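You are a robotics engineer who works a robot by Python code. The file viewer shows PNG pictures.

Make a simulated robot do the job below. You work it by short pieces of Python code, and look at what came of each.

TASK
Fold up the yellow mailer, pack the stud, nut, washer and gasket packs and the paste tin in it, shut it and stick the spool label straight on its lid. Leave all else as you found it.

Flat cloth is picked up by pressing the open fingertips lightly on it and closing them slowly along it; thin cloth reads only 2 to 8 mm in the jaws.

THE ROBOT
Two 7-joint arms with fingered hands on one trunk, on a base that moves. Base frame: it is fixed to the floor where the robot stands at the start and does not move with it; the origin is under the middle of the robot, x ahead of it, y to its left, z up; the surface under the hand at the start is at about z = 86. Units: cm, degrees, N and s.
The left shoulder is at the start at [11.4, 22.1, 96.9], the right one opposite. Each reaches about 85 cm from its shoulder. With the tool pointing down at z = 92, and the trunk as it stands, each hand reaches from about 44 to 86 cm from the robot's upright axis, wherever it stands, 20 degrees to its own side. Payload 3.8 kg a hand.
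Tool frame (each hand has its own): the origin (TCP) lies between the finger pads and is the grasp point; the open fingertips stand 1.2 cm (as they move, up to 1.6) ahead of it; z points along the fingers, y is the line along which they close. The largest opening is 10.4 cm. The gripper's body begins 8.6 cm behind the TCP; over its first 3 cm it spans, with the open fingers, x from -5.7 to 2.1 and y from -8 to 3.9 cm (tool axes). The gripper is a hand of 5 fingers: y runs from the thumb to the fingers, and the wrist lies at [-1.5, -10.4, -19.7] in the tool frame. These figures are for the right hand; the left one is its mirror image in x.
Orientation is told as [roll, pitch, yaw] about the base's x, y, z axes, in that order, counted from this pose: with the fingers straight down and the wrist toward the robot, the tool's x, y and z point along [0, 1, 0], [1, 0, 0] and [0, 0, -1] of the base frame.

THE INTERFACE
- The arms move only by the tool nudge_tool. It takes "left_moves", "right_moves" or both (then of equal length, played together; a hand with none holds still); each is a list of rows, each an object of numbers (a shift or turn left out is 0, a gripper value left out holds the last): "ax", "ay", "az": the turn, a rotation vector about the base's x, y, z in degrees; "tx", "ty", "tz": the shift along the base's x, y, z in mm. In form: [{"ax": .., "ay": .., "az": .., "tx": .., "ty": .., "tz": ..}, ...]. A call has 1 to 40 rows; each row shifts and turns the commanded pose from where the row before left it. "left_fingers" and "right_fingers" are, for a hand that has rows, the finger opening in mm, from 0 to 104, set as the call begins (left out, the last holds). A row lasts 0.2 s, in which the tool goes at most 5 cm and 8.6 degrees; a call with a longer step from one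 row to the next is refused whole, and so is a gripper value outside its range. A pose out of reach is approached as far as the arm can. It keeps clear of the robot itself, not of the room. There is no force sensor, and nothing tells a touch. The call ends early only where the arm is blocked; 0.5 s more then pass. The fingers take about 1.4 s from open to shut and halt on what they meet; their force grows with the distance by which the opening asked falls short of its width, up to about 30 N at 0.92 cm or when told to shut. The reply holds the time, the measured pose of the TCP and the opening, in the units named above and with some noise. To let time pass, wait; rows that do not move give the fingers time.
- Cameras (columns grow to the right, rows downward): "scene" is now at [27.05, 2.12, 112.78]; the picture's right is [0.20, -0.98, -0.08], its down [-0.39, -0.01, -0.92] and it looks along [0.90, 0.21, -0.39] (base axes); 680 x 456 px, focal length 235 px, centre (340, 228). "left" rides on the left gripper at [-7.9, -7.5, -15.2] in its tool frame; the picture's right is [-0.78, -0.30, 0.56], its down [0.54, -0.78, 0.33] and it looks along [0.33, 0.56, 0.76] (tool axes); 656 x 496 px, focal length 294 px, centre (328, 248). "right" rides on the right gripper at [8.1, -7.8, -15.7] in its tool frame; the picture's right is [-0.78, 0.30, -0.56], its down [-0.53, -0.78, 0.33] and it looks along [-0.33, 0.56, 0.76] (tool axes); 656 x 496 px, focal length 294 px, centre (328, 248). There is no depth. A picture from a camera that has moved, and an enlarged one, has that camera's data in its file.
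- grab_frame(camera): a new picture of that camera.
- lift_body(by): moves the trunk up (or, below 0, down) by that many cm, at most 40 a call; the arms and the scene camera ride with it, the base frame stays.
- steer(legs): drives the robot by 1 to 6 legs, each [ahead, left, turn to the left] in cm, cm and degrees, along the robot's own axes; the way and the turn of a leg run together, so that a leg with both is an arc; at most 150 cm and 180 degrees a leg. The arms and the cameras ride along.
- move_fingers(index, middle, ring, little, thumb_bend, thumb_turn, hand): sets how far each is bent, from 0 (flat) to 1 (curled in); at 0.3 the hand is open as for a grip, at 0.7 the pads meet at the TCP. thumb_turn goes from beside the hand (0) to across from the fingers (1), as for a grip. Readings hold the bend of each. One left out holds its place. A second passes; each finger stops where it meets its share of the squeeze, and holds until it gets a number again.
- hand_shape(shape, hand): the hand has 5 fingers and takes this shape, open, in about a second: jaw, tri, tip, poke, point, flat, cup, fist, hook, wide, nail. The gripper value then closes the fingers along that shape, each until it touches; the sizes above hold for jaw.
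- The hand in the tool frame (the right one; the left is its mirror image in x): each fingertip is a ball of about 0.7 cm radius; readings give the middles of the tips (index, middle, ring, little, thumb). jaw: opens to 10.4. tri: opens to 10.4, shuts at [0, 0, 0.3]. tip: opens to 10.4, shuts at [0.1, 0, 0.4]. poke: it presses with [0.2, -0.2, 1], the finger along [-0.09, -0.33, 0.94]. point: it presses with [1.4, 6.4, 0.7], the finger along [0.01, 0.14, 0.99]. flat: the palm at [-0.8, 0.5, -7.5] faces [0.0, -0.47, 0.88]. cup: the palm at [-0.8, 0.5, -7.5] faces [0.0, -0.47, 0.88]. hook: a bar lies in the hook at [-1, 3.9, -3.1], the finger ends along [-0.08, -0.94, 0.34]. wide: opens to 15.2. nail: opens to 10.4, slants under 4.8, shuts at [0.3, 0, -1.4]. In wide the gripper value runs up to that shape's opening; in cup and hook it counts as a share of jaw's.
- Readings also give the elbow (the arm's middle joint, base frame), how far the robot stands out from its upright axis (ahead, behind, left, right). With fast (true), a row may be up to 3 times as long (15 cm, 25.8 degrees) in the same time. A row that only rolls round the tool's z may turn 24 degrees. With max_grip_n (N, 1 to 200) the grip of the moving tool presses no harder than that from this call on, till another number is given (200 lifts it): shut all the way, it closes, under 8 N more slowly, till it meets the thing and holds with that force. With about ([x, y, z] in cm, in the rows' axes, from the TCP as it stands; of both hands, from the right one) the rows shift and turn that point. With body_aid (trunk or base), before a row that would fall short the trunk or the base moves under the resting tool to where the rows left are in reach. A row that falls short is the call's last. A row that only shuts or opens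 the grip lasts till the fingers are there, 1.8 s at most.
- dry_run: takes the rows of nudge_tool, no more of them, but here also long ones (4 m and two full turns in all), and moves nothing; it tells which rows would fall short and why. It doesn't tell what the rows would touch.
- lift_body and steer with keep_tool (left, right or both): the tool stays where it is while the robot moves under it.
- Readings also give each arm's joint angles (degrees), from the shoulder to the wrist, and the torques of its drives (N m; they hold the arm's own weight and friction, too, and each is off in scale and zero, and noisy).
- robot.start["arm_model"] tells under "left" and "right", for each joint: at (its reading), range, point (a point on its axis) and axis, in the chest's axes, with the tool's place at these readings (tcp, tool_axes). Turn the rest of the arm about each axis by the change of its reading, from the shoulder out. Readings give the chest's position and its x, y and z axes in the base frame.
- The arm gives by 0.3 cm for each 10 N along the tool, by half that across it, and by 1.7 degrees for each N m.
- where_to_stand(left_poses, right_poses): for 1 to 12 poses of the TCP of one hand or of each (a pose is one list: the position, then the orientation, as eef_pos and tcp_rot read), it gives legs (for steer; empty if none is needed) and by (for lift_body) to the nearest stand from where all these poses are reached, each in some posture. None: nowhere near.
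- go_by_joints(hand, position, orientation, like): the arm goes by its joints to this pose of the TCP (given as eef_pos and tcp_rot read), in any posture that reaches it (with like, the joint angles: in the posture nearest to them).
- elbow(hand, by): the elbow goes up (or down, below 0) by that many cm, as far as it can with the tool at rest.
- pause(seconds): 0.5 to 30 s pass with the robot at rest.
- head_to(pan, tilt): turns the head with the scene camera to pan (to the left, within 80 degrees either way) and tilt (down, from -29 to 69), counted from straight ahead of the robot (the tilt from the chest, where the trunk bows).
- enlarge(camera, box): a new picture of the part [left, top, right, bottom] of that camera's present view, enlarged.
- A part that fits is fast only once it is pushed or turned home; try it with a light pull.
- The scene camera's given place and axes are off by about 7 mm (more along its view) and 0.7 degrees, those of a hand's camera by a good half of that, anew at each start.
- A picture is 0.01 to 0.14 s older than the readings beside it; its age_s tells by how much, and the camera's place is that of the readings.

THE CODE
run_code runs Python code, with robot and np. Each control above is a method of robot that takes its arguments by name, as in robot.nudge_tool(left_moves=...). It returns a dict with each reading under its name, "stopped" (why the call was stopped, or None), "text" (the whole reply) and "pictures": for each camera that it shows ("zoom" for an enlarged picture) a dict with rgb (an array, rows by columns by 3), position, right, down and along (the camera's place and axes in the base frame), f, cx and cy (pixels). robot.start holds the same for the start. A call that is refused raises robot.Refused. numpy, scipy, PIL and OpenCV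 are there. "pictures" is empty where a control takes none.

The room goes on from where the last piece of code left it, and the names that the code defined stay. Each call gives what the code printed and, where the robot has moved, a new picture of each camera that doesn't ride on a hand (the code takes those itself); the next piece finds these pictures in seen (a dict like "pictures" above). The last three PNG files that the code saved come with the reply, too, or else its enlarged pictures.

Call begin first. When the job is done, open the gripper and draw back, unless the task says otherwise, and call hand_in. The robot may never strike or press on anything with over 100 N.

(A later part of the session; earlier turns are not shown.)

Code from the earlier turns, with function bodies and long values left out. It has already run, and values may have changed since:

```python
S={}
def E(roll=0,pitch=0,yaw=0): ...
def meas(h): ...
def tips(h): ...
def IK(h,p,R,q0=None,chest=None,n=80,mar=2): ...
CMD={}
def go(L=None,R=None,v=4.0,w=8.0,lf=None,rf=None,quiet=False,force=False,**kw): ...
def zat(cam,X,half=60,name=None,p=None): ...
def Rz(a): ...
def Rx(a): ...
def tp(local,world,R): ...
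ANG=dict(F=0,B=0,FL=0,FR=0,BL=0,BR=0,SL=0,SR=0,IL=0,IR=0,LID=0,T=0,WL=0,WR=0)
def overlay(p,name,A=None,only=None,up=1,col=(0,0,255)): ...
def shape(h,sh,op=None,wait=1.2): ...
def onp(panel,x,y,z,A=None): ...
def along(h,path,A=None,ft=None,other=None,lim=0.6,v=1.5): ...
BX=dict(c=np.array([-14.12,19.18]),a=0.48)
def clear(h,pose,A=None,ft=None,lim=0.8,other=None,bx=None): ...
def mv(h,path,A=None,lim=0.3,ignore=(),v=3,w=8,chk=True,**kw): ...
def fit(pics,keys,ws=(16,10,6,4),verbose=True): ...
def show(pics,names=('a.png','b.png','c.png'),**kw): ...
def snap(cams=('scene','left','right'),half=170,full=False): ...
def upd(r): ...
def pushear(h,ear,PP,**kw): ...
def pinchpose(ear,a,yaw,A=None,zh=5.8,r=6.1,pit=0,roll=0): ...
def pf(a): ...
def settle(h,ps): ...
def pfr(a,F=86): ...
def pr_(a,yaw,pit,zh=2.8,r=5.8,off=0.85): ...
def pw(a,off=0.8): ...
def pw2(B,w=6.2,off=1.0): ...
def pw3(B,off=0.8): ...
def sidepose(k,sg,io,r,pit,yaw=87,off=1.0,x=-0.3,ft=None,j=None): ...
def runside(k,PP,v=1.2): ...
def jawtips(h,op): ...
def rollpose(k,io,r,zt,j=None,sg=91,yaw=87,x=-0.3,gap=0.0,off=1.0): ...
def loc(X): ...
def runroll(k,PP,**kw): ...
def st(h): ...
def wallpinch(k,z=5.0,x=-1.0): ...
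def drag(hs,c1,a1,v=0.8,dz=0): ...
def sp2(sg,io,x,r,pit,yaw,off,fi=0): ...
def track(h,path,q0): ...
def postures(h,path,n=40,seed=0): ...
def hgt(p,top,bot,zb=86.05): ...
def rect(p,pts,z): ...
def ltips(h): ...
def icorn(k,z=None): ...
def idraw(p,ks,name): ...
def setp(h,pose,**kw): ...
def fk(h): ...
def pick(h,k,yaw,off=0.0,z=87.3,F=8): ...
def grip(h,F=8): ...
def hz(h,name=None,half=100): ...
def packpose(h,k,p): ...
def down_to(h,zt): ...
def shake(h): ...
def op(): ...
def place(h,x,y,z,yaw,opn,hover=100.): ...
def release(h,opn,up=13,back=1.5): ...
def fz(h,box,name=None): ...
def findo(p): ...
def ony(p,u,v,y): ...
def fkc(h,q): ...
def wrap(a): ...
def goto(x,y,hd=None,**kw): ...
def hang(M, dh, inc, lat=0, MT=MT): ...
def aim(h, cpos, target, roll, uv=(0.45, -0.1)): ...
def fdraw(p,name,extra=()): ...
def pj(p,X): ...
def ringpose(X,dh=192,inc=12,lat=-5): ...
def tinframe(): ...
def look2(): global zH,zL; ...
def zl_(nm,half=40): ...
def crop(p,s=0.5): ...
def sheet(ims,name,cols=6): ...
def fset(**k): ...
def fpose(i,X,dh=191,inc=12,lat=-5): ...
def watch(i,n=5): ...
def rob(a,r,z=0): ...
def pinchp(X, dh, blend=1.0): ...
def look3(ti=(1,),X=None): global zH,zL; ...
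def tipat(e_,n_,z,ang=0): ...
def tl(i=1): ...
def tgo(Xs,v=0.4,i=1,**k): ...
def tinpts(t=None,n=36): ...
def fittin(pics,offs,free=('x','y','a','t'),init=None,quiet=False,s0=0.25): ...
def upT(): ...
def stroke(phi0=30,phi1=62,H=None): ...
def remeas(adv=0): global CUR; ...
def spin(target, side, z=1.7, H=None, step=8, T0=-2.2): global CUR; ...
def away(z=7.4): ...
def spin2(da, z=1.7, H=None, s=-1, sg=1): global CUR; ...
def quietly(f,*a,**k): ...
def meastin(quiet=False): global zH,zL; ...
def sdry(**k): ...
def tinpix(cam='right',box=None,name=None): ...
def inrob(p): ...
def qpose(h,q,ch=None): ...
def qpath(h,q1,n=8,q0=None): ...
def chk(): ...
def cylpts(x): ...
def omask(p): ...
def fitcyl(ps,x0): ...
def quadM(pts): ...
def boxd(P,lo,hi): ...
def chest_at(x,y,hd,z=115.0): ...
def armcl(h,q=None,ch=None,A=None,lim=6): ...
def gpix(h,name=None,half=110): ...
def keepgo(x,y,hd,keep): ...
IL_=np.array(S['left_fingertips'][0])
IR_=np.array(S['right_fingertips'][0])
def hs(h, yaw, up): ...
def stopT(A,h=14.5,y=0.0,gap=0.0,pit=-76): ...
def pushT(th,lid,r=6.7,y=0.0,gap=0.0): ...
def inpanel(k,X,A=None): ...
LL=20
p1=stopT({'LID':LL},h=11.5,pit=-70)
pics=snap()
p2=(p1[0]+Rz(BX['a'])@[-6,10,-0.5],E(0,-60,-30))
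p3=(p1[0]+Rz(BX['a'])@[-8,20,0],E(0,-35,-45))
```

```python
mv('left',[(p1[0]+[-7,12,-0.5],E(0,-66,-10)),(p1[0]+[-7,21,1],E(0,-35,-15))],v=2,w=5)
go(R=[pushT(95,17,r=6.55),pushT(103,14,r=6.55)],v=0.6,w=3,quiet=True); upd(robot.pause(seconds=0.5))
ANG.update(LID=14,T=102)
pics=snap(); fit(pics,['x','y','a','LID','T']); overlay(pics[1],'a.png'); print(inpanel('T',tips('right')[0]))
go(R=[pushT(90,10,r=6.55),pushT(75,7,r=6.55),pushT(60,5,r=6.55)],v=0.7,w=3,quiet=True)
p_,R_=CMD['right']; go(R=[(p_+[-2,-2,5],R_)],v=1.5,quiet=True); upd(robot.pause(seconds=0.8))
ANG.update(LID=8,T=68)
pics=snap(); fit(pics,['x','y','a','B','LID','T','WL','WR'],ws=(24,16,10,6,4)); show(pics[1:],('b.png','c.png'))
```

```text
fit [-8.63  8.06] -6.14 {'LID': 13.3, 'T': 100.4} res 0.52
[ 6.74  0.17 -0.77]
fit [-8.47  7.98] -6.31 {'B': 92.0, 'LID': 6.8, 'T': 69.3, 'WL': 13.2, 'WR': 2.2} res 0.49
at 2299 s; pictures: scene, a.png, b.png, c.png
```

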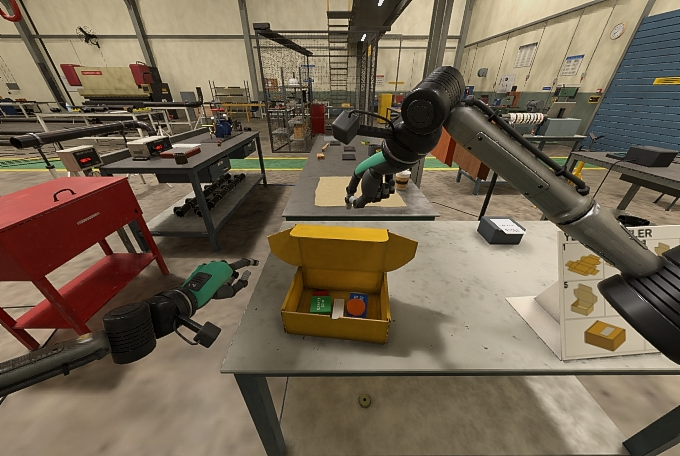

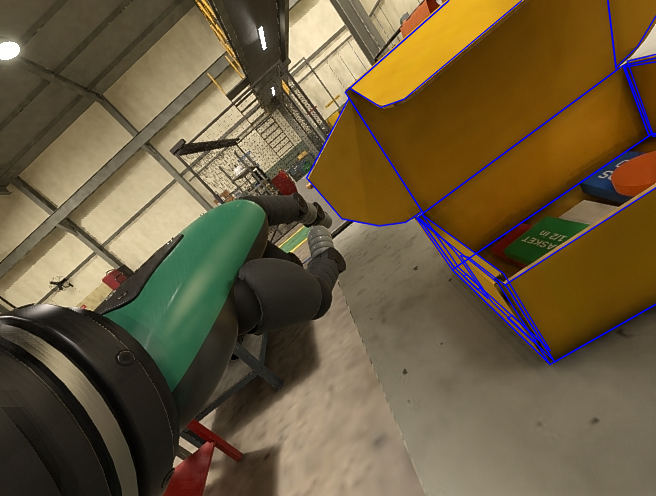

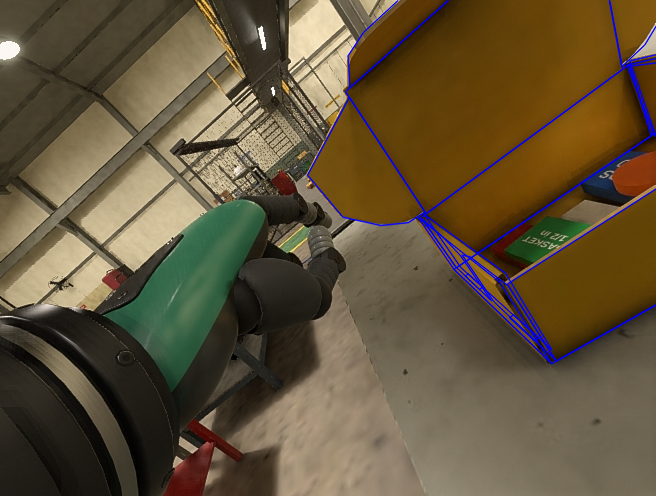

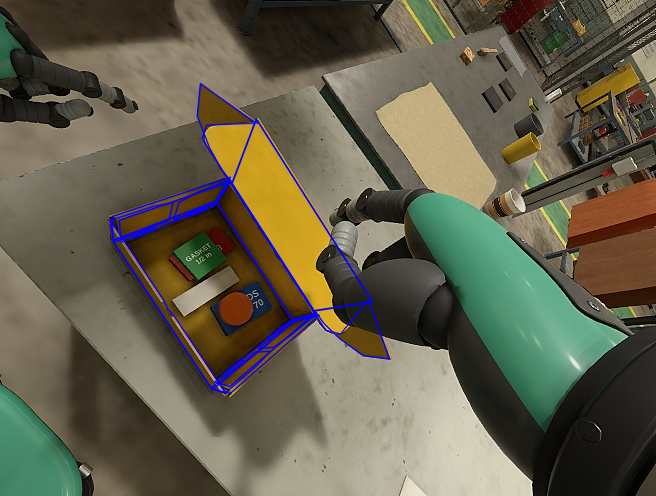

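```python
def fpinch(y,up=0.0): return tp([0,0,0.35],onp('F',-5.6,y,0)+[0,0,up],E(0,0,BX['a']))
def pushW(k,th,lid,r=6.3,h=8.5,gap=0.0,roll=52,yw=0.0):
    s=1 if k=='L' else -1; A={'W'+k:th,'LID':lid}
    R=Rz(BX['a']+s*yw)@Rx(-s*roll)@E(0,0,0)
    return tp(IL_ if k=='L' else IR_,onp('W'+k,h,s*r,-0.85-gap,A),R)
print(np.round(pushW('L',0,5)[1],2))
def lean(th): return float(np.interp(th,[0,15,30,50,70,110],[7,9,12,6,3,3]))
go(R=[(np.array([-24,2,112.]),E(0,0,0))],v=3,quiet=True)
shape('right','tri',30,1.5)
ph=fpinch(4.0)
print('hold',clear('right',ph,lim=1.5),sdry(R=[fpinch(4,8),ph]))
for yw in (0,-10):
  for th in (13,30,50,75,100):
    p=pushW('L',th,lean(th),yw=yw); print(yw,th,p[0].round(1),clear('left',p,{'WL':th,'LID':lean(th)},lim=1.2,other=ph))
  p0=pushW('L',13,7,gap=1.5,yw=yw)
  print(sdry(L=[(p0[0]+[-6,8,3],p0[1]),(p0[0]+[0,5,3],p0[1]),p0]+[pushW('L',t,lean(t),yw=yw) for t in (13,30,50,75,100)]))
```

```text
[[ 0.07  0.99 -0.09]
 [ 0.61 -0.11 -0.78]
 [-0.79  0.   -0.62]]
hold {'F:ring': 0.0, 'F:lit': 0.9, 'F:midT': 1.3, 'F:thT': 1.4, 'F:idxT': 1.4} every row is in reach
0 13 [ -6.8  26.8 101.9] {'WL:idxT': 0.2, 'WL:idx': 0.3, 'WL:thT': 0.9}
0 30 [ -9.1  26.6 101.3] {'WL:idxT': 0.1, 'WL:idx': 0.6, 'WL:thT': 0.8}
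0 50 [-10.2  25.6 101.4] {'WL:idxT': 0.1, 'WL:idx': 0.7}
0 75 [-11.6  23.5 101.6] {'WL:idxT': 0.1, 'WL:idx': 0.9}
0 100 [-12.4  20.8 101.5] {'WL:idxT': 0.0, 'WL:idx': 0.8}
every row is in reach
-10 13 [ -6.4  27.9 101.9] {'WL:idxT': 0.2, 'WL:idx': 0.5, 'WL:thT': 0.9}
-10 30 [ -8.7  27.7 101.3] {'WL:idxT': 0.1, 'WL:idx': 0.7, 'WL:thT': 1.0}
-10 50 [ -9.8  26.6 101.4] {'WL:idxT': 0.1, 'WL:idx': 0.8}
-10 75 [-11.2  24.5 101.6] {'WL:idxT': 0.1, 'WL:idx': 0.9}
-10 100 [-12.   21.8 101.5] {'WL:idxT': -0.0, 'WL:idx': 0.8}
every row is in reach
at 2305 s; pictures: scene
```

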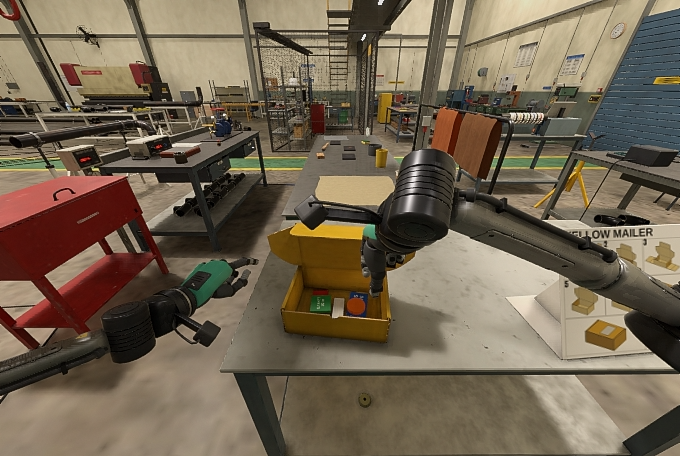

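```python
shape('right','jaw',30,1.5)
ph=fpinch(4.0)
print('hold',clear('right',ph,lim=1.5))
mv('right',[fpinch(4,9),fpinch(4,4.5)],v=2.5); settle('right',fpinch(4,4.5)); mv('right',[ph],v=1.2)
grip('right',9)
p0=pushW('L',13,7,gap=1.2,yw=-8)
mv('left',[(p0[0]+[-6,8,3],p0[1]),(p0[0]+[0.5,5,3],p0[1])],v=3,w=7); settle('left',(p0[0]+[0.5,5,3],p0[1])); mv('left',[p0],v=1.5); upd(robot.pause(seconds=0.5))
pics=snap(); fit(pics,['x','y','a','B','LID','T','WL']); show(pics); print(inpanel('WL',tips('left')[0]))
```

```text
hold {'F:idxT': 1.3, 'F:thT': 1.3, 'F:midT': 1.4, 'F:ringT': 1.4}
right p [-16.38  12.99  92.11] eul [-0.  0. -6.] err [ 0.06  0.1  -0.05] [-0.2  0.   0.2] open 0.0 q [ 66.  15. -82.  93.  27. -87.  83.]
open 0.0 [[0.56, 0.34, 0.49], [-1.03, 0.55, 0.43], [-2.72, 0.52, -0.03], [-4.19, 0.41, -1.23], [0.12, -0.9, 0.24]]
fit [-8.47  7.77] -5.45 {'B': 93.3, 'LID': 3.9, 'T': 72.4, 'WL': 10.7} res 0.91
[ 8.67  6.24 -2.2 ]
at 2322 s; pictures: scene, a.png, b.png, c.png
```

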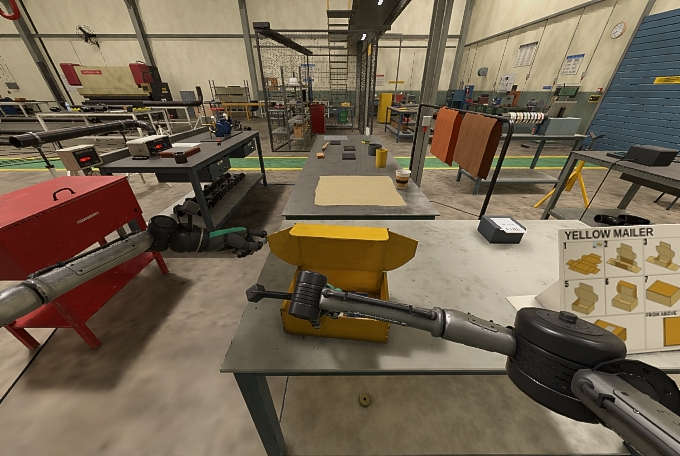

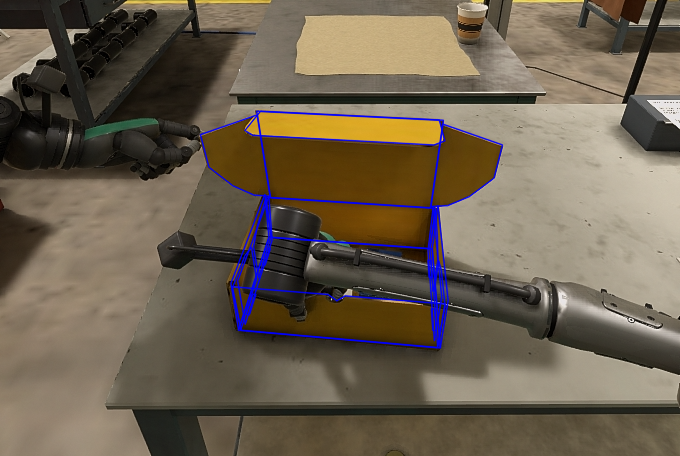

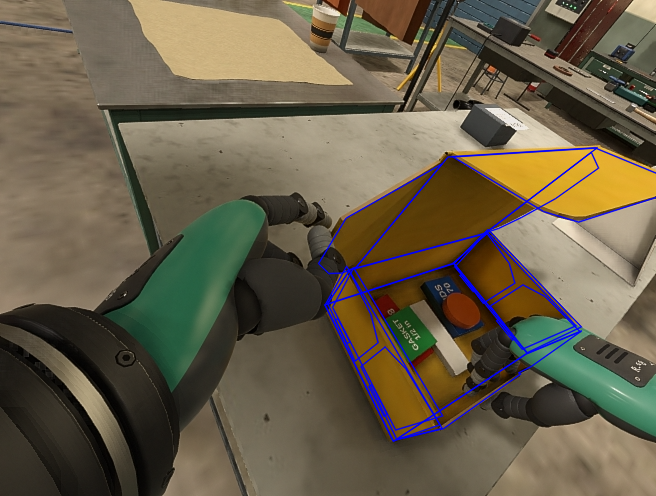

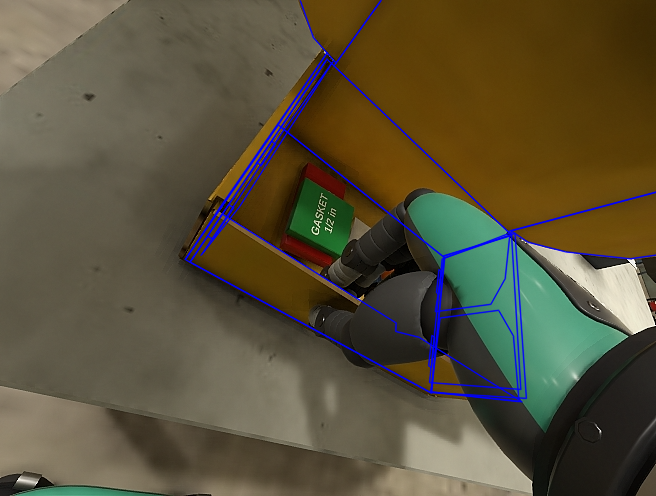

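```python
def lean(th): return float(np.interp(th,[0,15,30,50,70,110],[4,6,8,3.5,1,1]))
go(L=[pushW('L',t,lean(t),yw=-8) for t in (11,20,30,40,48,56)],v=0.6,w=3); upd(robot.pause(seconds=0.5))
ANG.update(WL=54,LID=4)
pics=snap(); fit(pics,['x','y','a','LID','WL']); show(pics); print(inpanel('WL',tips('left')[0]))
```

```text
left p [-10.52  25.74 101.83] eul [-52.   0. -13.] err [0.11 0.02 0.28] [0.1 0.2 0.2] open 9.61 q [ 66.  60. -73.  85. 130. -40.  -0.]
fit [-8.52  7.7 ] -5.46 {'LID': 8.2, 'WL': 50.8} res 0.98
[ 9.04  5.62 -1.05]
at 2326 s; pictures: scene, a.png, b.png, c.png
```

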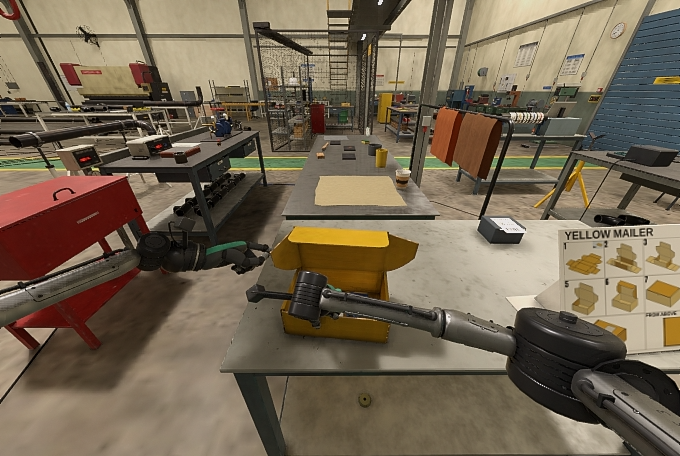

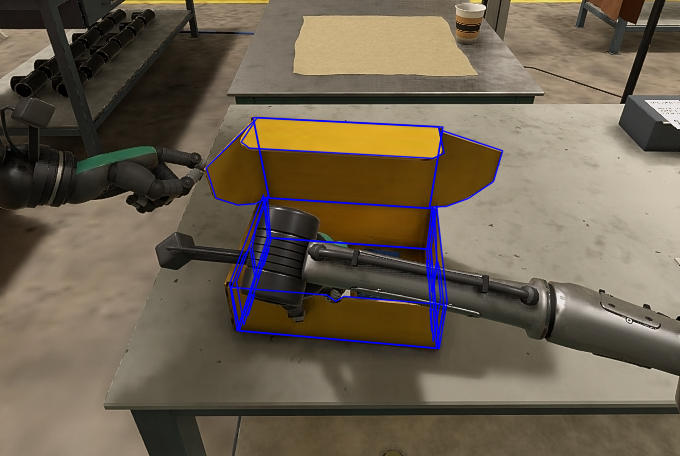

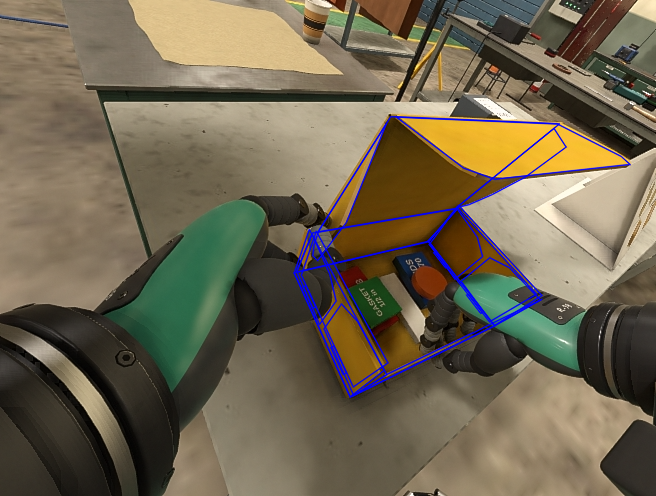

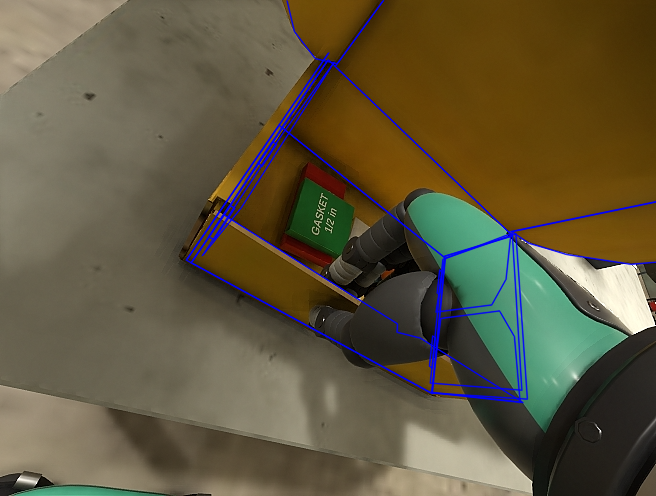

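```python
go(L=[pushW('L',t,l,r=6.1,yw=-8) for t,l in ((62,2),(69,1),(76,0))],v=0.5,w=3); upd(robot.pause(seconds=0.5))
ANG.update(WL=73,LID=5)
pics=snap(); fit(pics,['x','y','a','LID','WL']); overlay(pics[0],'a.png'); print(inpanel('WL',tips('left')[0]))
zat('right',onp('WL',1,2,0),70,'b.png'); zat('scene',onp('WL',1,2,0),35,'c.png')
```

```text
left p [-11.4   23.81 101.97] eul [-52.   0. -13.] err [0.04 0.03 0.21] [ 0.2  0.1 -0. ] open 0.01 q [ 66.  61. -74.  89. 128. -38.   4.]
fit [-8.46  7.71] -5.53 {'LID': 4.9, 'WL': 74.2} res 0.96
[ 9.13  5.27 -0.88]
at 2328 s; pictures: scene, a.png, b.png, c.png
```

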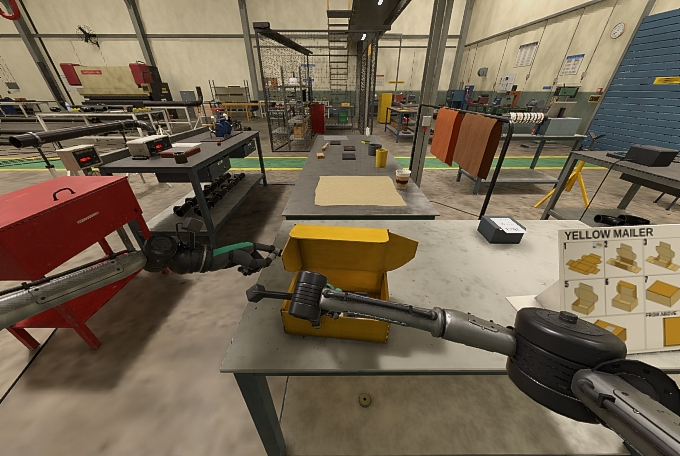

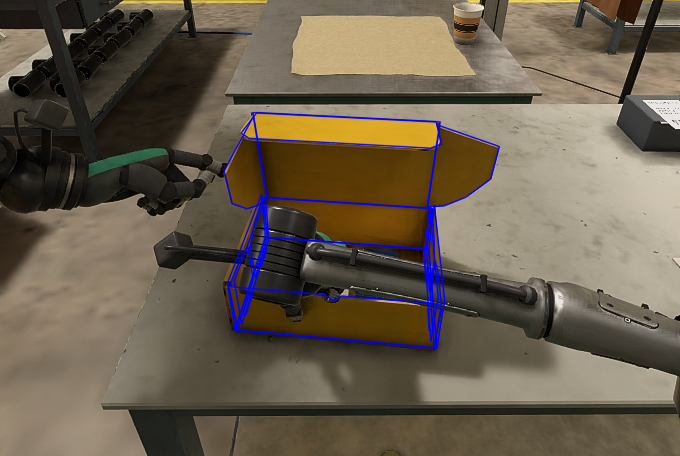

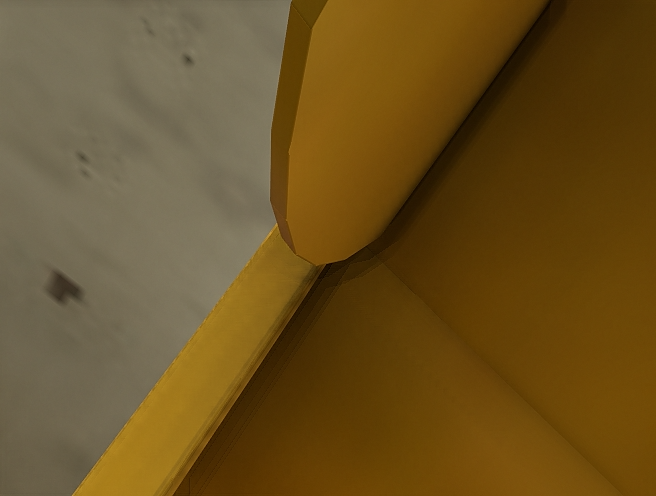

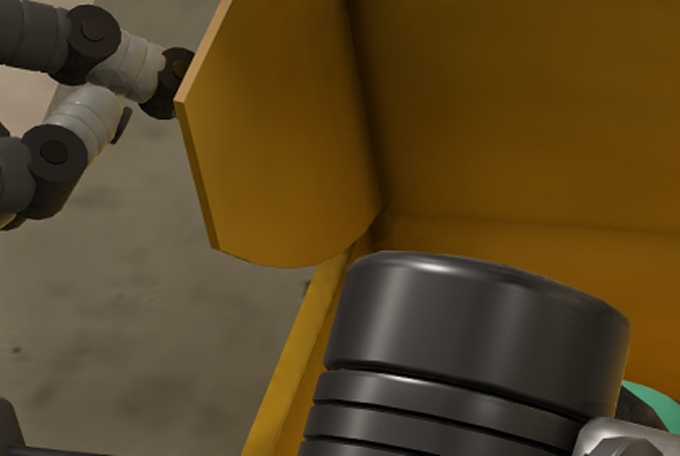

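```python
go(L=[pushW('L',t,l,r=5.4,h=9.0,yw=-8) for t,l in ((82,4),(89,3.5),(95,3))],v=0.5,w=3); upd(robot.pause(seconds=0.5))
ANG.update(WL=94,LID=3)
pics=snap(); fit(pics,['x','y','a','LID','WL']); overlay(pics[0],'a.png'); print(inpanel('WL',tips('left')[0]))
go(L=[pushW('L',t,l,r=5.4,h=9.0,yw=-8) for t,l in ((82,3),(70,3),(58,3))]+[pushW('L',55,3,r=5.4,h=9.0,yw=-8,gap=2)],v=0.7,w=3,quiet=True); upd(robot.pause(seconds=0.5))
ANG.update(WL=61,LID=3)
p_,R_=CMD['right']
setp('right',(p_+[0,0,0.01],R_),force=True,max_grip_n=200,rf=28,quiet=True); upd(robot.pause(seconds=1.0))
mv('right',[(p_+[0,0,5],R_),(p_+[-6,-16,12],R_)],v=2.5)
upd(robot.pause(seconds=0.5))
pics=snap(); fit(pics,['x','y','a','B','LID','T','WL','WR']); show(pics[1:],('b.png','c.png'))
```

```text
left p [-11.74  21.88 102.27] eul [-52.   0. -13.] err [ 0.01 -0.03  0.32] [0.1 0.1 0.1] open 0.01 q [ 67.  60. -76.  91. 125. -35.   7.]
fit [-8.44  7.7 ] -5.61 {'LID': 4.6, 'WL': 98.8} res 0.63
[ 9.43  4.94 -1.11]
fit [-8.59  7.9 ] -5.83 {'B': 93.0, 'LID': 3.8, 'T': 71.3, 'WL': 64.5, 'WR': 2.2} res 0.54
at 2339 s; pictures: scene, a.png, b.png, c.png
```

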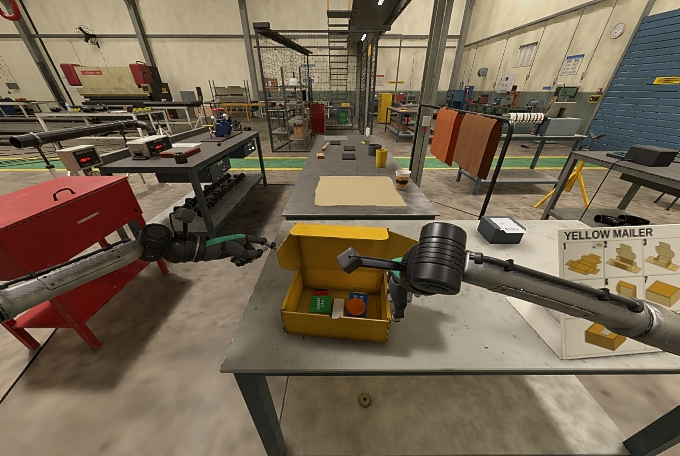

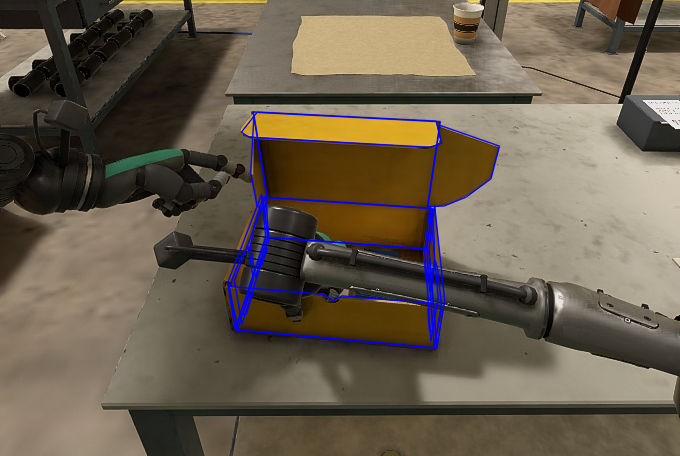

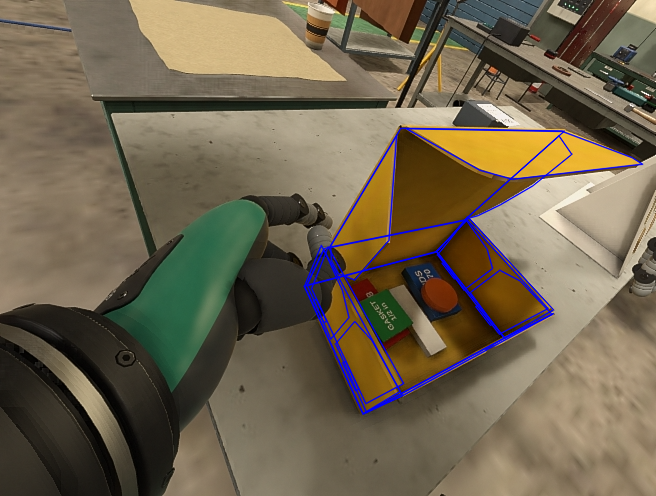

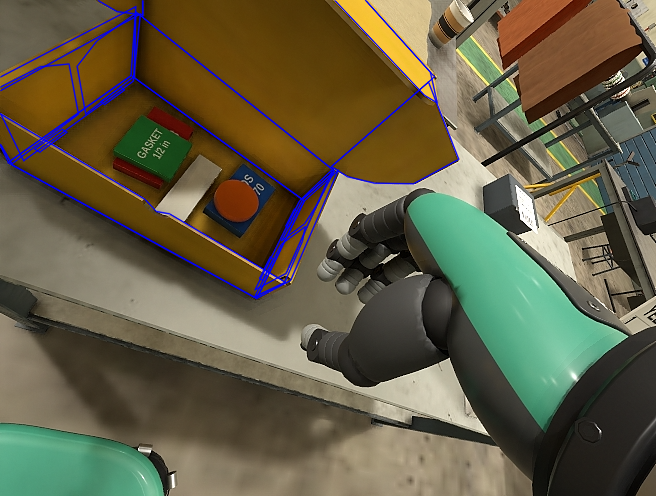

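```python
p_,R_=CMD['left']
mv('left',[(p_+[-3,3,2],R_),(np.array([-20,22,106.]),E(0,0,-6))],v=3,w=7)
upd(robot.hand_shape(hand='right',shape='point')); shape('left','jaw',30,2.0)
p0=pushW('R',2,4,gap=1.2,yw=-8)
PRs=[(p0[0]+[-8,-7,3],p0[1]),(p0[0]+[0.5,-5,3],p0[1]),p0]+[pushW('R',t,lean(t),yw=-8) for t in (13,30,50,75,100)]
print(sdry(R=PRs),along('right',PRs[:3],None,other=CMD['left'],lim=1.2))
q=S['right_joint angles']
for p,R in PRs:
    q,e=IK('right',p,R,q); print(q.round(),round(e,2),armcl('right',q,lim=9))
```

```text
every row is in reach (22, {'WR:thT': (0.3, 21), 'WR:idxT': (1.1, 21)})
[ 48.  83. -57. 101. 134. -35.   3.] 0.02 ({'hand:box': 7.3}, array([-57.6, -42.7, 122.1]))
[ 57.  64. -56.  82. 121. -43.   9.] 0.0 ({'hand:box': 4.1}, array([-49.9, -39.1, 117.7]))
[ 55.  61. -60.  87. 115. -35.  15.] 0.0 ({'hand:box': 0.3}, array([-49.3, -38.4, 116.6]))
[ 53.  66. -60.  94. 115. -32.  16.] 0.0 ({'hand:box': -0.4}, array([-51.3, -39.7, 117.3]))
[ 51.  69. -61.  99. 114. -29.  18.] 0.0 ({'hand:box': 1.6}, array([-52.6, -40.4, 117.8]))
[ 52.  70. -63. 103. 111. -27.  23.] 0.0 ({'hand:box': 2.8}, array([-53. , -40.6, 118.2]))
[ 54.  70. -66. 107. 103. -24.  32.] 0.01 ({'hand:box': 4.1}, array([-52.7, -40.6, 118.4]))
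[ 56.  68. -69. 109.  93. -23.  42.] 0.01 ({'hand:box': 4.7}, array([-51.6, -40. , 118.1]))
at 2348 s; pictures: scene
```

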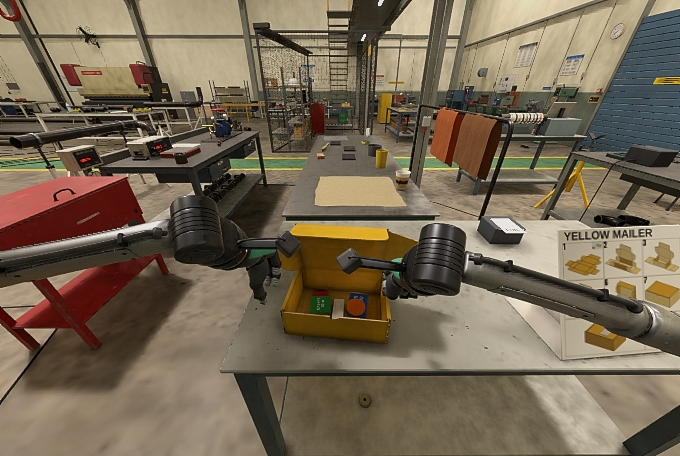

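```python
mv('right',PRs[:2],v=3,w=7); settle('right',PRs[1])
ph=fpinch(-4.0)
mv('left',[fpinch(-4,10),fpinch(-4,4.5)],v=2.5); settle('left',fpinch(-4,4.5)); mv('left',[ph],v=1.2)
grip('left',9)
pics=snap(); fit(pics,['x','y','a','LID','WR'])
p0=pushW('R',2,4,r=6.4,gap=1.0,yw=-8); mv('right',[p0],v=1.5,lim=0.0)
go(R=[pushW('R',t,lean(t)+1,r=6.4,yw=-8) for t in (2,11,20,30,40,48,56)],v=0.6,w=3); upd(robot.pause(seconds=0.5))
ANG.update(WR=52,LID=8)
pics=snap(); fit(pics,['x','y','a','LID','WR']); show(pics); print(inpanel('WR',tips('right')[0]))
```

```text
left p [-17.47   4.83  92.06] eul [ 0.  0. -6.] err [-0.06  0.05 -0.1 ] [ 0.2  0.3 -0.3] open 0.0 q [ 79.  22. -97. 100.  38. -73.  83.]
open 0.0 [[-0.59, 0.69, 0.34], [1.16, 0.66, 0.37], [2.58, 0.71, 0.18], [4.35, 0.53, -1.26], [0.03, -0.62, 0.26]]
fit [-8.56  8.08] -6.43 {'LID': 3.9, 'WR': 0.3} res 0.96
right p [-14.55  -8.99 101.42] eul [52.  0.  1.] err [ 0.06  0.04 -0.06] [ 0.1  0.2 -0.2] open 9.61 q [ 54.  71. -66. 106. 108. -24.  27.]
fit [-8.63  8.17] -6.59 {'LID': 8.1, 'WR': 51.2} res 0.97
[ 8.79 -5.84 -0.79]
at 2363 s; pictures: scene, a.png, b.png, c.png
```

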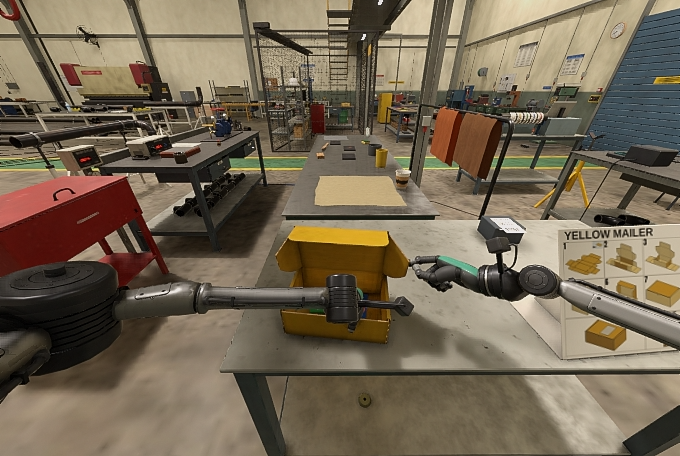

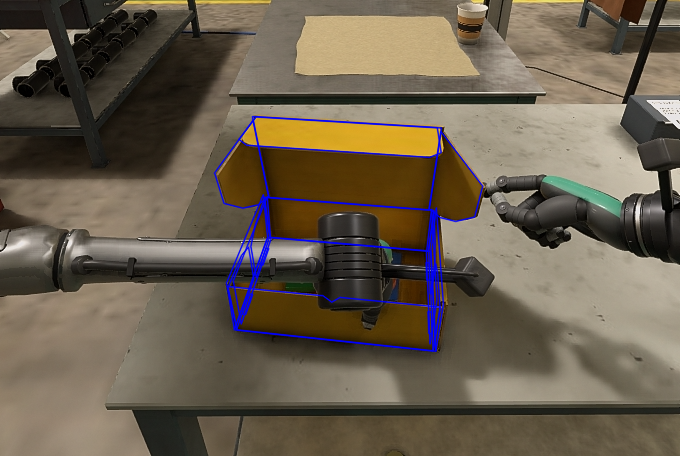

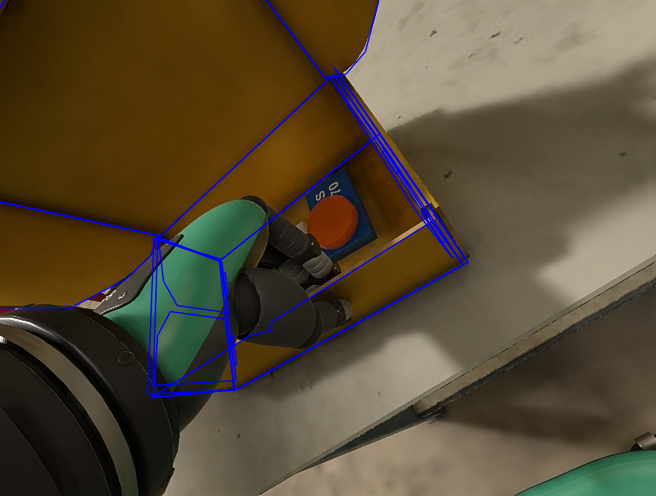

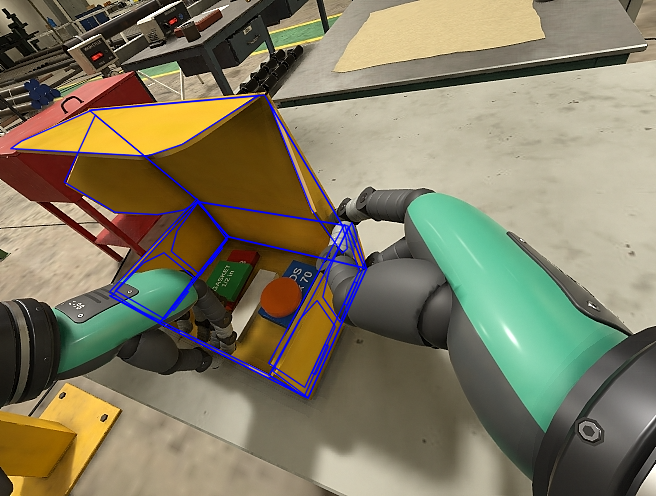

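```python
go(R=[pushW('R',t,l,r=r_,h=8.8,yw=-8) for t,l,r_ in ((62,3,6.1),(69,2.5,6.0),(76,2.5,5.8),(83,3,5.7),(89,3,5.7),(95,3,5.7))],v=0.5,w=3); upd(robot.pause(seconds=0.5))
ANG.update(WR=94,LID=4)
pics=snap(); fit(pics,['x','y','a','LID','WR']); overlay(pics[0],'a.png'); print(inpanel('WR',tips('right')[0]))
go(R=[pushW('R',t,l,r=5.6,h=8.8,yw=-8) for t,l in ((82,3),(70,3),(58,3))]+[pushW('R',55,3,r=5.6,h=8.8,yw=-8,gap=2)],v=0.7,w=3,quiet=True); upd(robot.pause(seconds=0.5))
ANG.update(WR=61,LID=4)
p_,R_=CMD['left']
setp('left',(p_+[0,0,0.01],R_),force=True,max_grip_n=200,lf=28,quiet=True); upd(robot.pause(seconds=1.0))
mv('left',[(p_+[0,0,5],R_),(p_+[-5,8,9],R_),(np.array([-20,26,104.]),R_)],v=2.5)
shape('left','point',None,2.0)
pics=snap(); fit(pics,['x','y','a','B','F','LID','T','WL','WR']); show(pics[1:],('b.png','c.png'))
```

```text
right p [-14.99  -4.85 101.82] eul [52.  0.  1.] err [0.12 0.05 0.07] [ 0.2  0.1 -0.2] open 9.61 q [ 57.  68. -70. 110.  91. -22.  45.]
fit [-8.6   8.24] -5.89 {'LID': 5.5, 'WR': 94.7} res 0.88
[ 9.13 -5.42 -0.79]
fit [-8.91  8.14] -5.82 {'B': 91.0, 'F': 89.2, 'LID': 6.7, 'T': 69.1, 'WL': 65.3, 'WR': 61.3} res 0.52
at 2379 s; pictures: scene, a.png, b.png, c.png
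```

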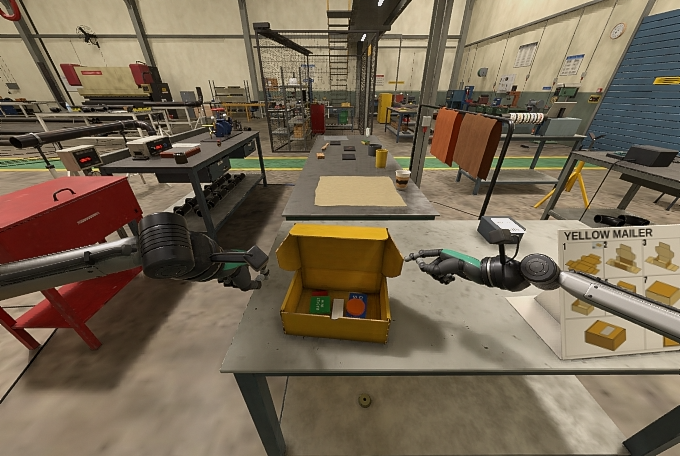

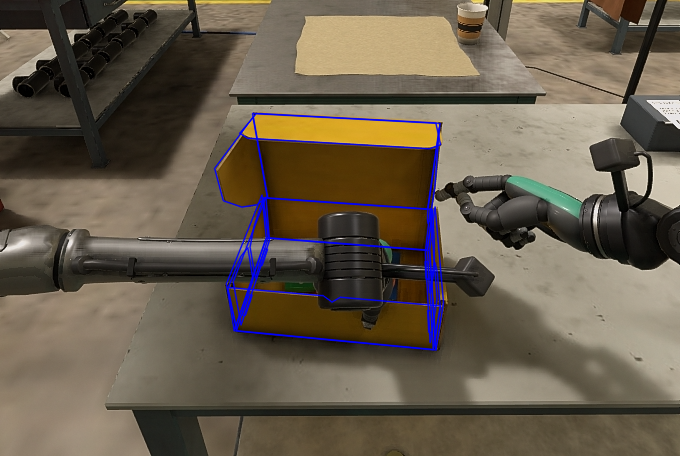

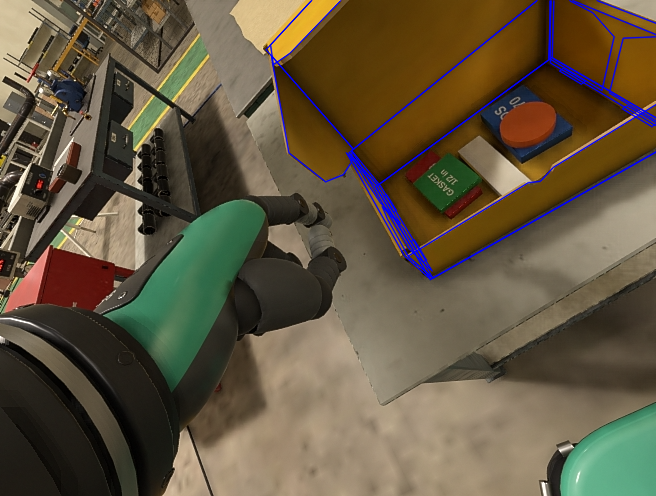

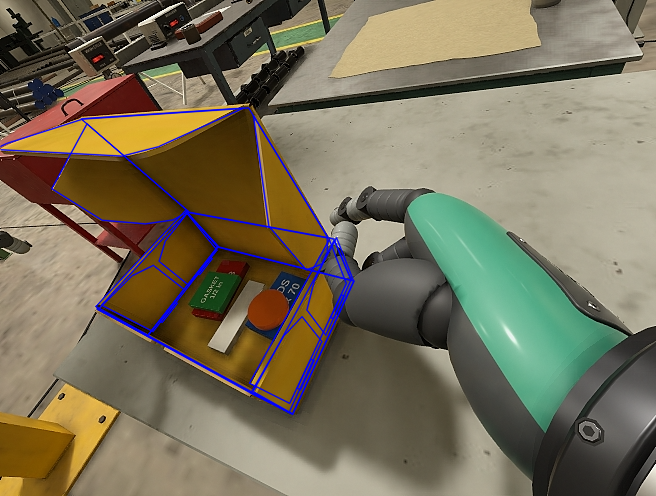

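```python
def bothW(th,lid,r=3.9,h=11.6,gap=0.0,dl=0.0,dr=0.0):
    return pushW('L',th+dl,lid,r=r,h=h,gap=gap,roll=58,yw=-8),pushW('R',th+dr,lid,r=r,h=h,gap=gap,roll=58,yw=-8)
L0=ANG['LID']
a,b=bothW(61,L0,gap=1.5,dl=4)
for th,lid in ((93,L0),(93,30),(93,52)):
    l_,r_=bothW(th,lid); A={'WL':th,'WR':th,'LID':lid}; print(clear('left',l_,A,lim=1.2),clear('right',r_,A,lim=1.2))
print(sdry(L=[(a[0]+[-3,4,2],a[1]),a]+[bothW(93,l)[0] for l in (L0,20,35,52)],R=[(b[0]+[0,-2,0],b[1]),b]+[bothW(93,l)[1] for l in (L0,20,35,52)]))
mv('left',[(a[0]+[-3,4,2],a[1]),a],v=3,w=7); mv('right',[(b[0]+[0,-2,0],b[1]),b],v=2,w=5)
settle('left',a); settle('right',b)
PP=[bothW(t,L0-1,dl=d) for t,d in ((61,4),(72,2),(83,0),(93,0))]
go(L=[p[0] for p in PP],R=[p[1] for p in PP],v=0.5,w=3); upd(robot.pause(seconds=0.5))
ANG.update(WL=92,WR=92)
pics=snap(); fit(pics,['x','y','a','LID','WL','WR']); show(pics); print(inpanel('WL',tips('left')[0]),inpanel('WR',tips('right')[0]))
```

```text
{'WL:idxT': 0.0, 'WL:idx': 0.9} {'WR:idxT': 0.0, 'WR:idx': 0.9}
{'WL:idxT': 0.0, 'WL:idx': 0.9} {'WR:idxT': 0.0, 'WR:idx': 0.9}
{'WL:idxT': 0.0, 'WL:idx': 0.9} {'WR:idxT': 0.0, 'WR:idx': 0.9}
every row is in reach
left p [-10.65  22.49 104.58] eul [-58.   0. -14.] err [ 0.    0.13 -0.01] [ 0.2 -0.   0.1] open 0.03 q [ 71.  60. -79.  86. 139. -38.  -0.]
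right p [-13.42  -5.23 104.44] eul [58.  0.  2.] err [ 0.17  0.14 -0.16] [ 0.2  0.1 -0.3] open 0.0 q [ 55.  67. -65. 105. 109. -24.  31.]
fit [-8.87  8.03] -5.77 {'LID': 8.4, 'WL': 93.6, 'WR': 93.8} res 0.55
[11.71  3.4  -1.17] [11.59 -3.31 -0.62]
at 2386 s; pictures: scene, a.png, b.png, c.png
```

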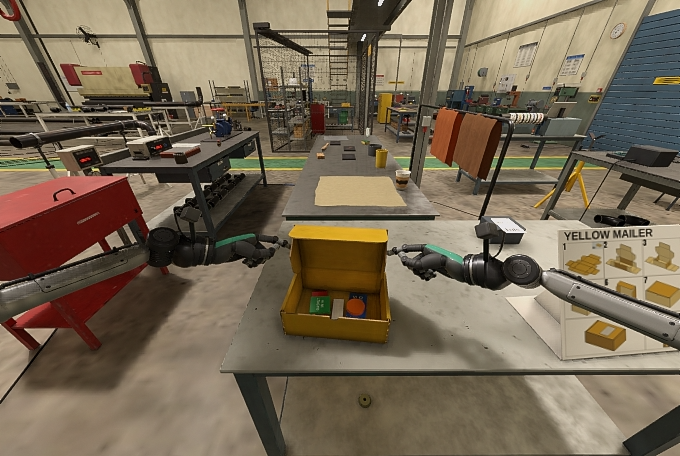

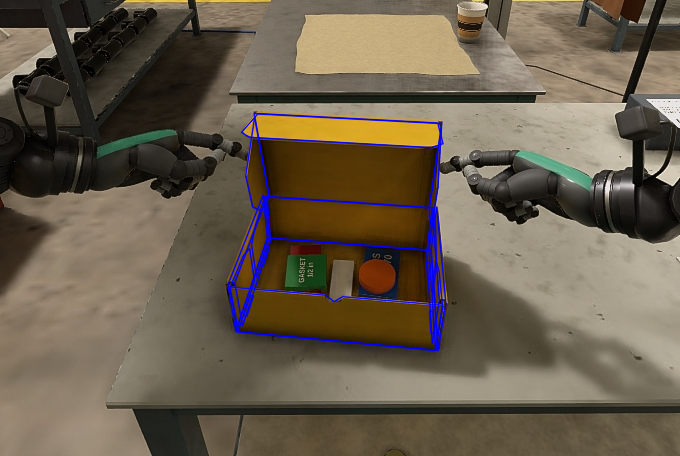

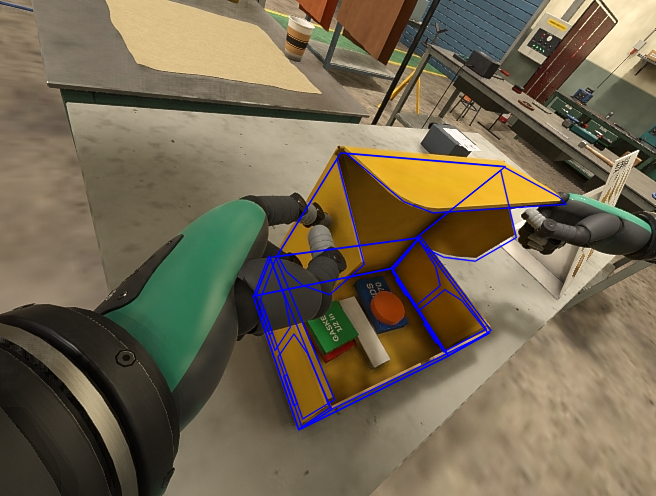

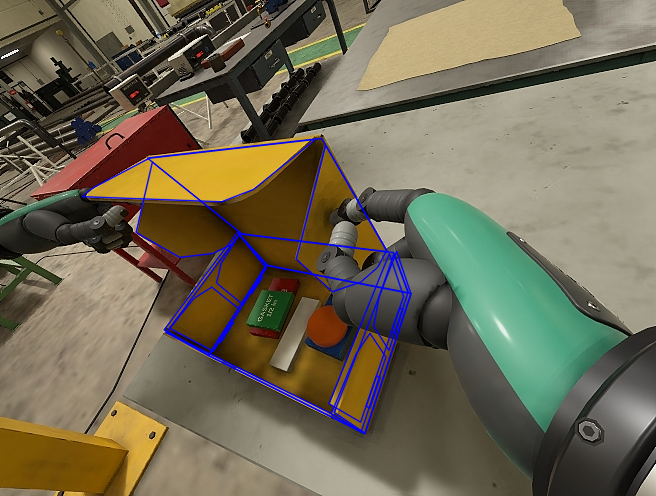

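```python
base_l,base_r=CMD['left'],CMD['right']; ref=bothW(93,8.4,r=3.4)
def drawto(ls):
    PL=[];PR=[]
    for l in ls:
        a,b=bothW(93,l,r=3.4); PL.append((base_l[0]+a[0]-ref[0][0],base_l[1])); PR.append((base_r[0]+b[0]-ref[1][0],base_r[1]))
    go(L=PL,R=PR,v=0.5,w=3,quiet=True); upd(robot.pause(seconds=0.5))
drawto([15,22,30]); ANG.update(LID=28)
pics=snap(); fit(pics,['x','y','a','LID','WL','WR']); overlay(pics[0],'a.png'); print(inpanel('WL',tips('left')[0]),inpanel('WR',tips('right')[0]))
zat('right',onp('WL',2,4,0),70,'b.png'); zat('left',onp('WR',2,-4,0),70,'c.png')
```

```text
fit [-8.7  8.1] -5.76 {'LID': 27.2, 'WL': 87.0, 'WR': 83.2} res 0.74
[11.6   4.04 -0.53] [11.67 -4.21 -0.06]
at 2389 s; pictures: scene, a.png, b.png, c.png
```

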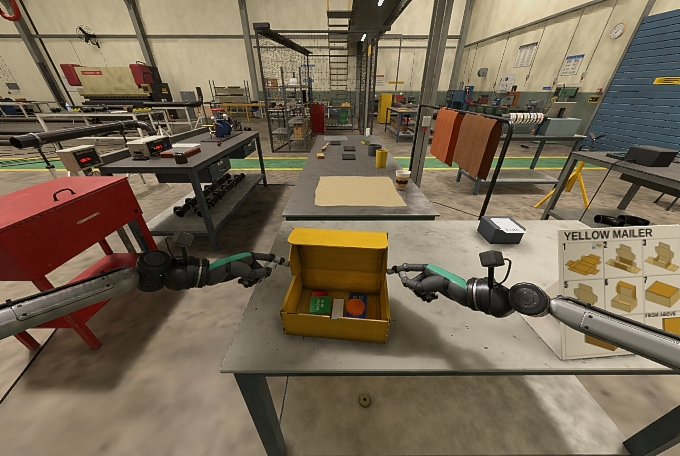

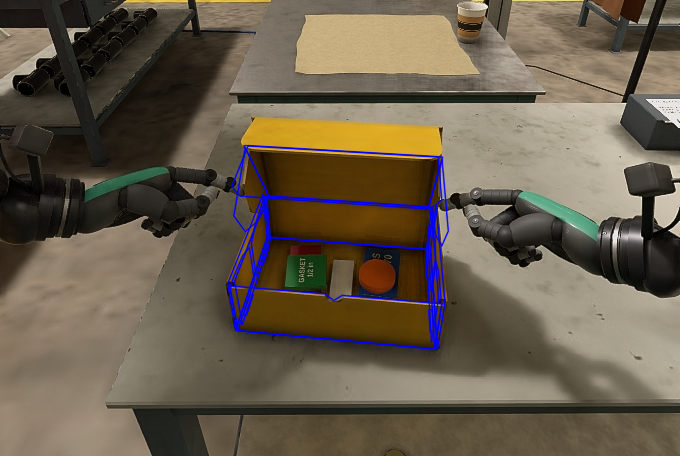

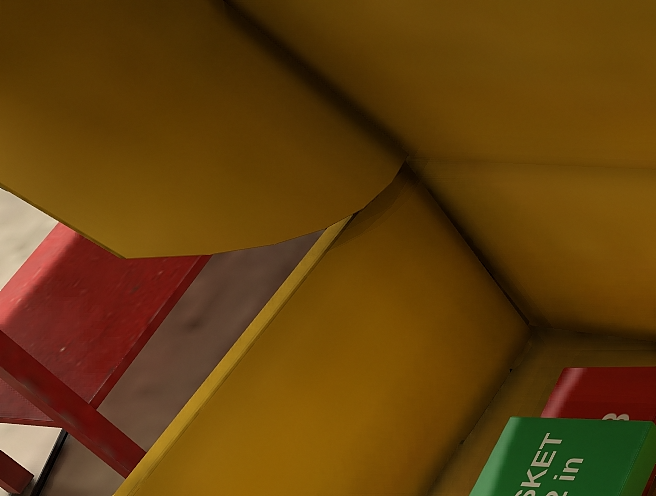

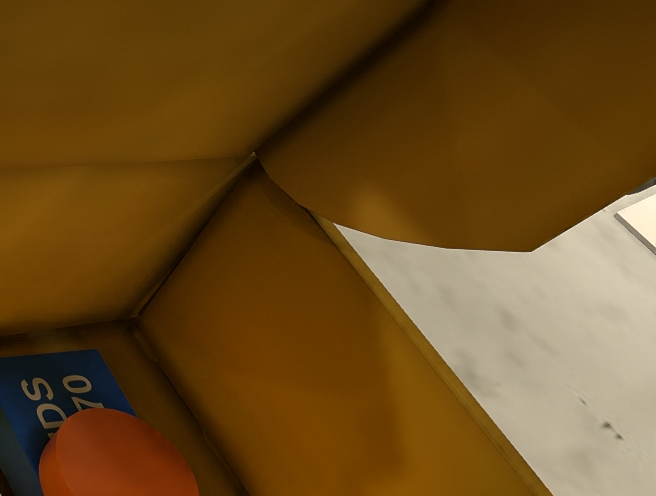

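```python
ANG.update(LID=14,WL=92,WR=92); BX.update(c=np.array([-8.87,8.03]),a=-5.8)
fit(pics,['x','y','a','B','LID','T','WL','WR'],ws=(16,10,6,4,3)); show(pics); print(inpanel('WL',tips('left')[0]),inpanel('WR',tips('right')[0]))
```

```text
fit [-8.71  8.09] -5.75 {'B': 93.1, 'LID': 9.2, 'T': 71.1, 'WL': 92.8, 'WR': 91.4} res 0.51
[10.    6.67 -1.08] [10.02 -6.88 -0.72]
at 2389 s; pictures: a.png, b.png, c.png
```

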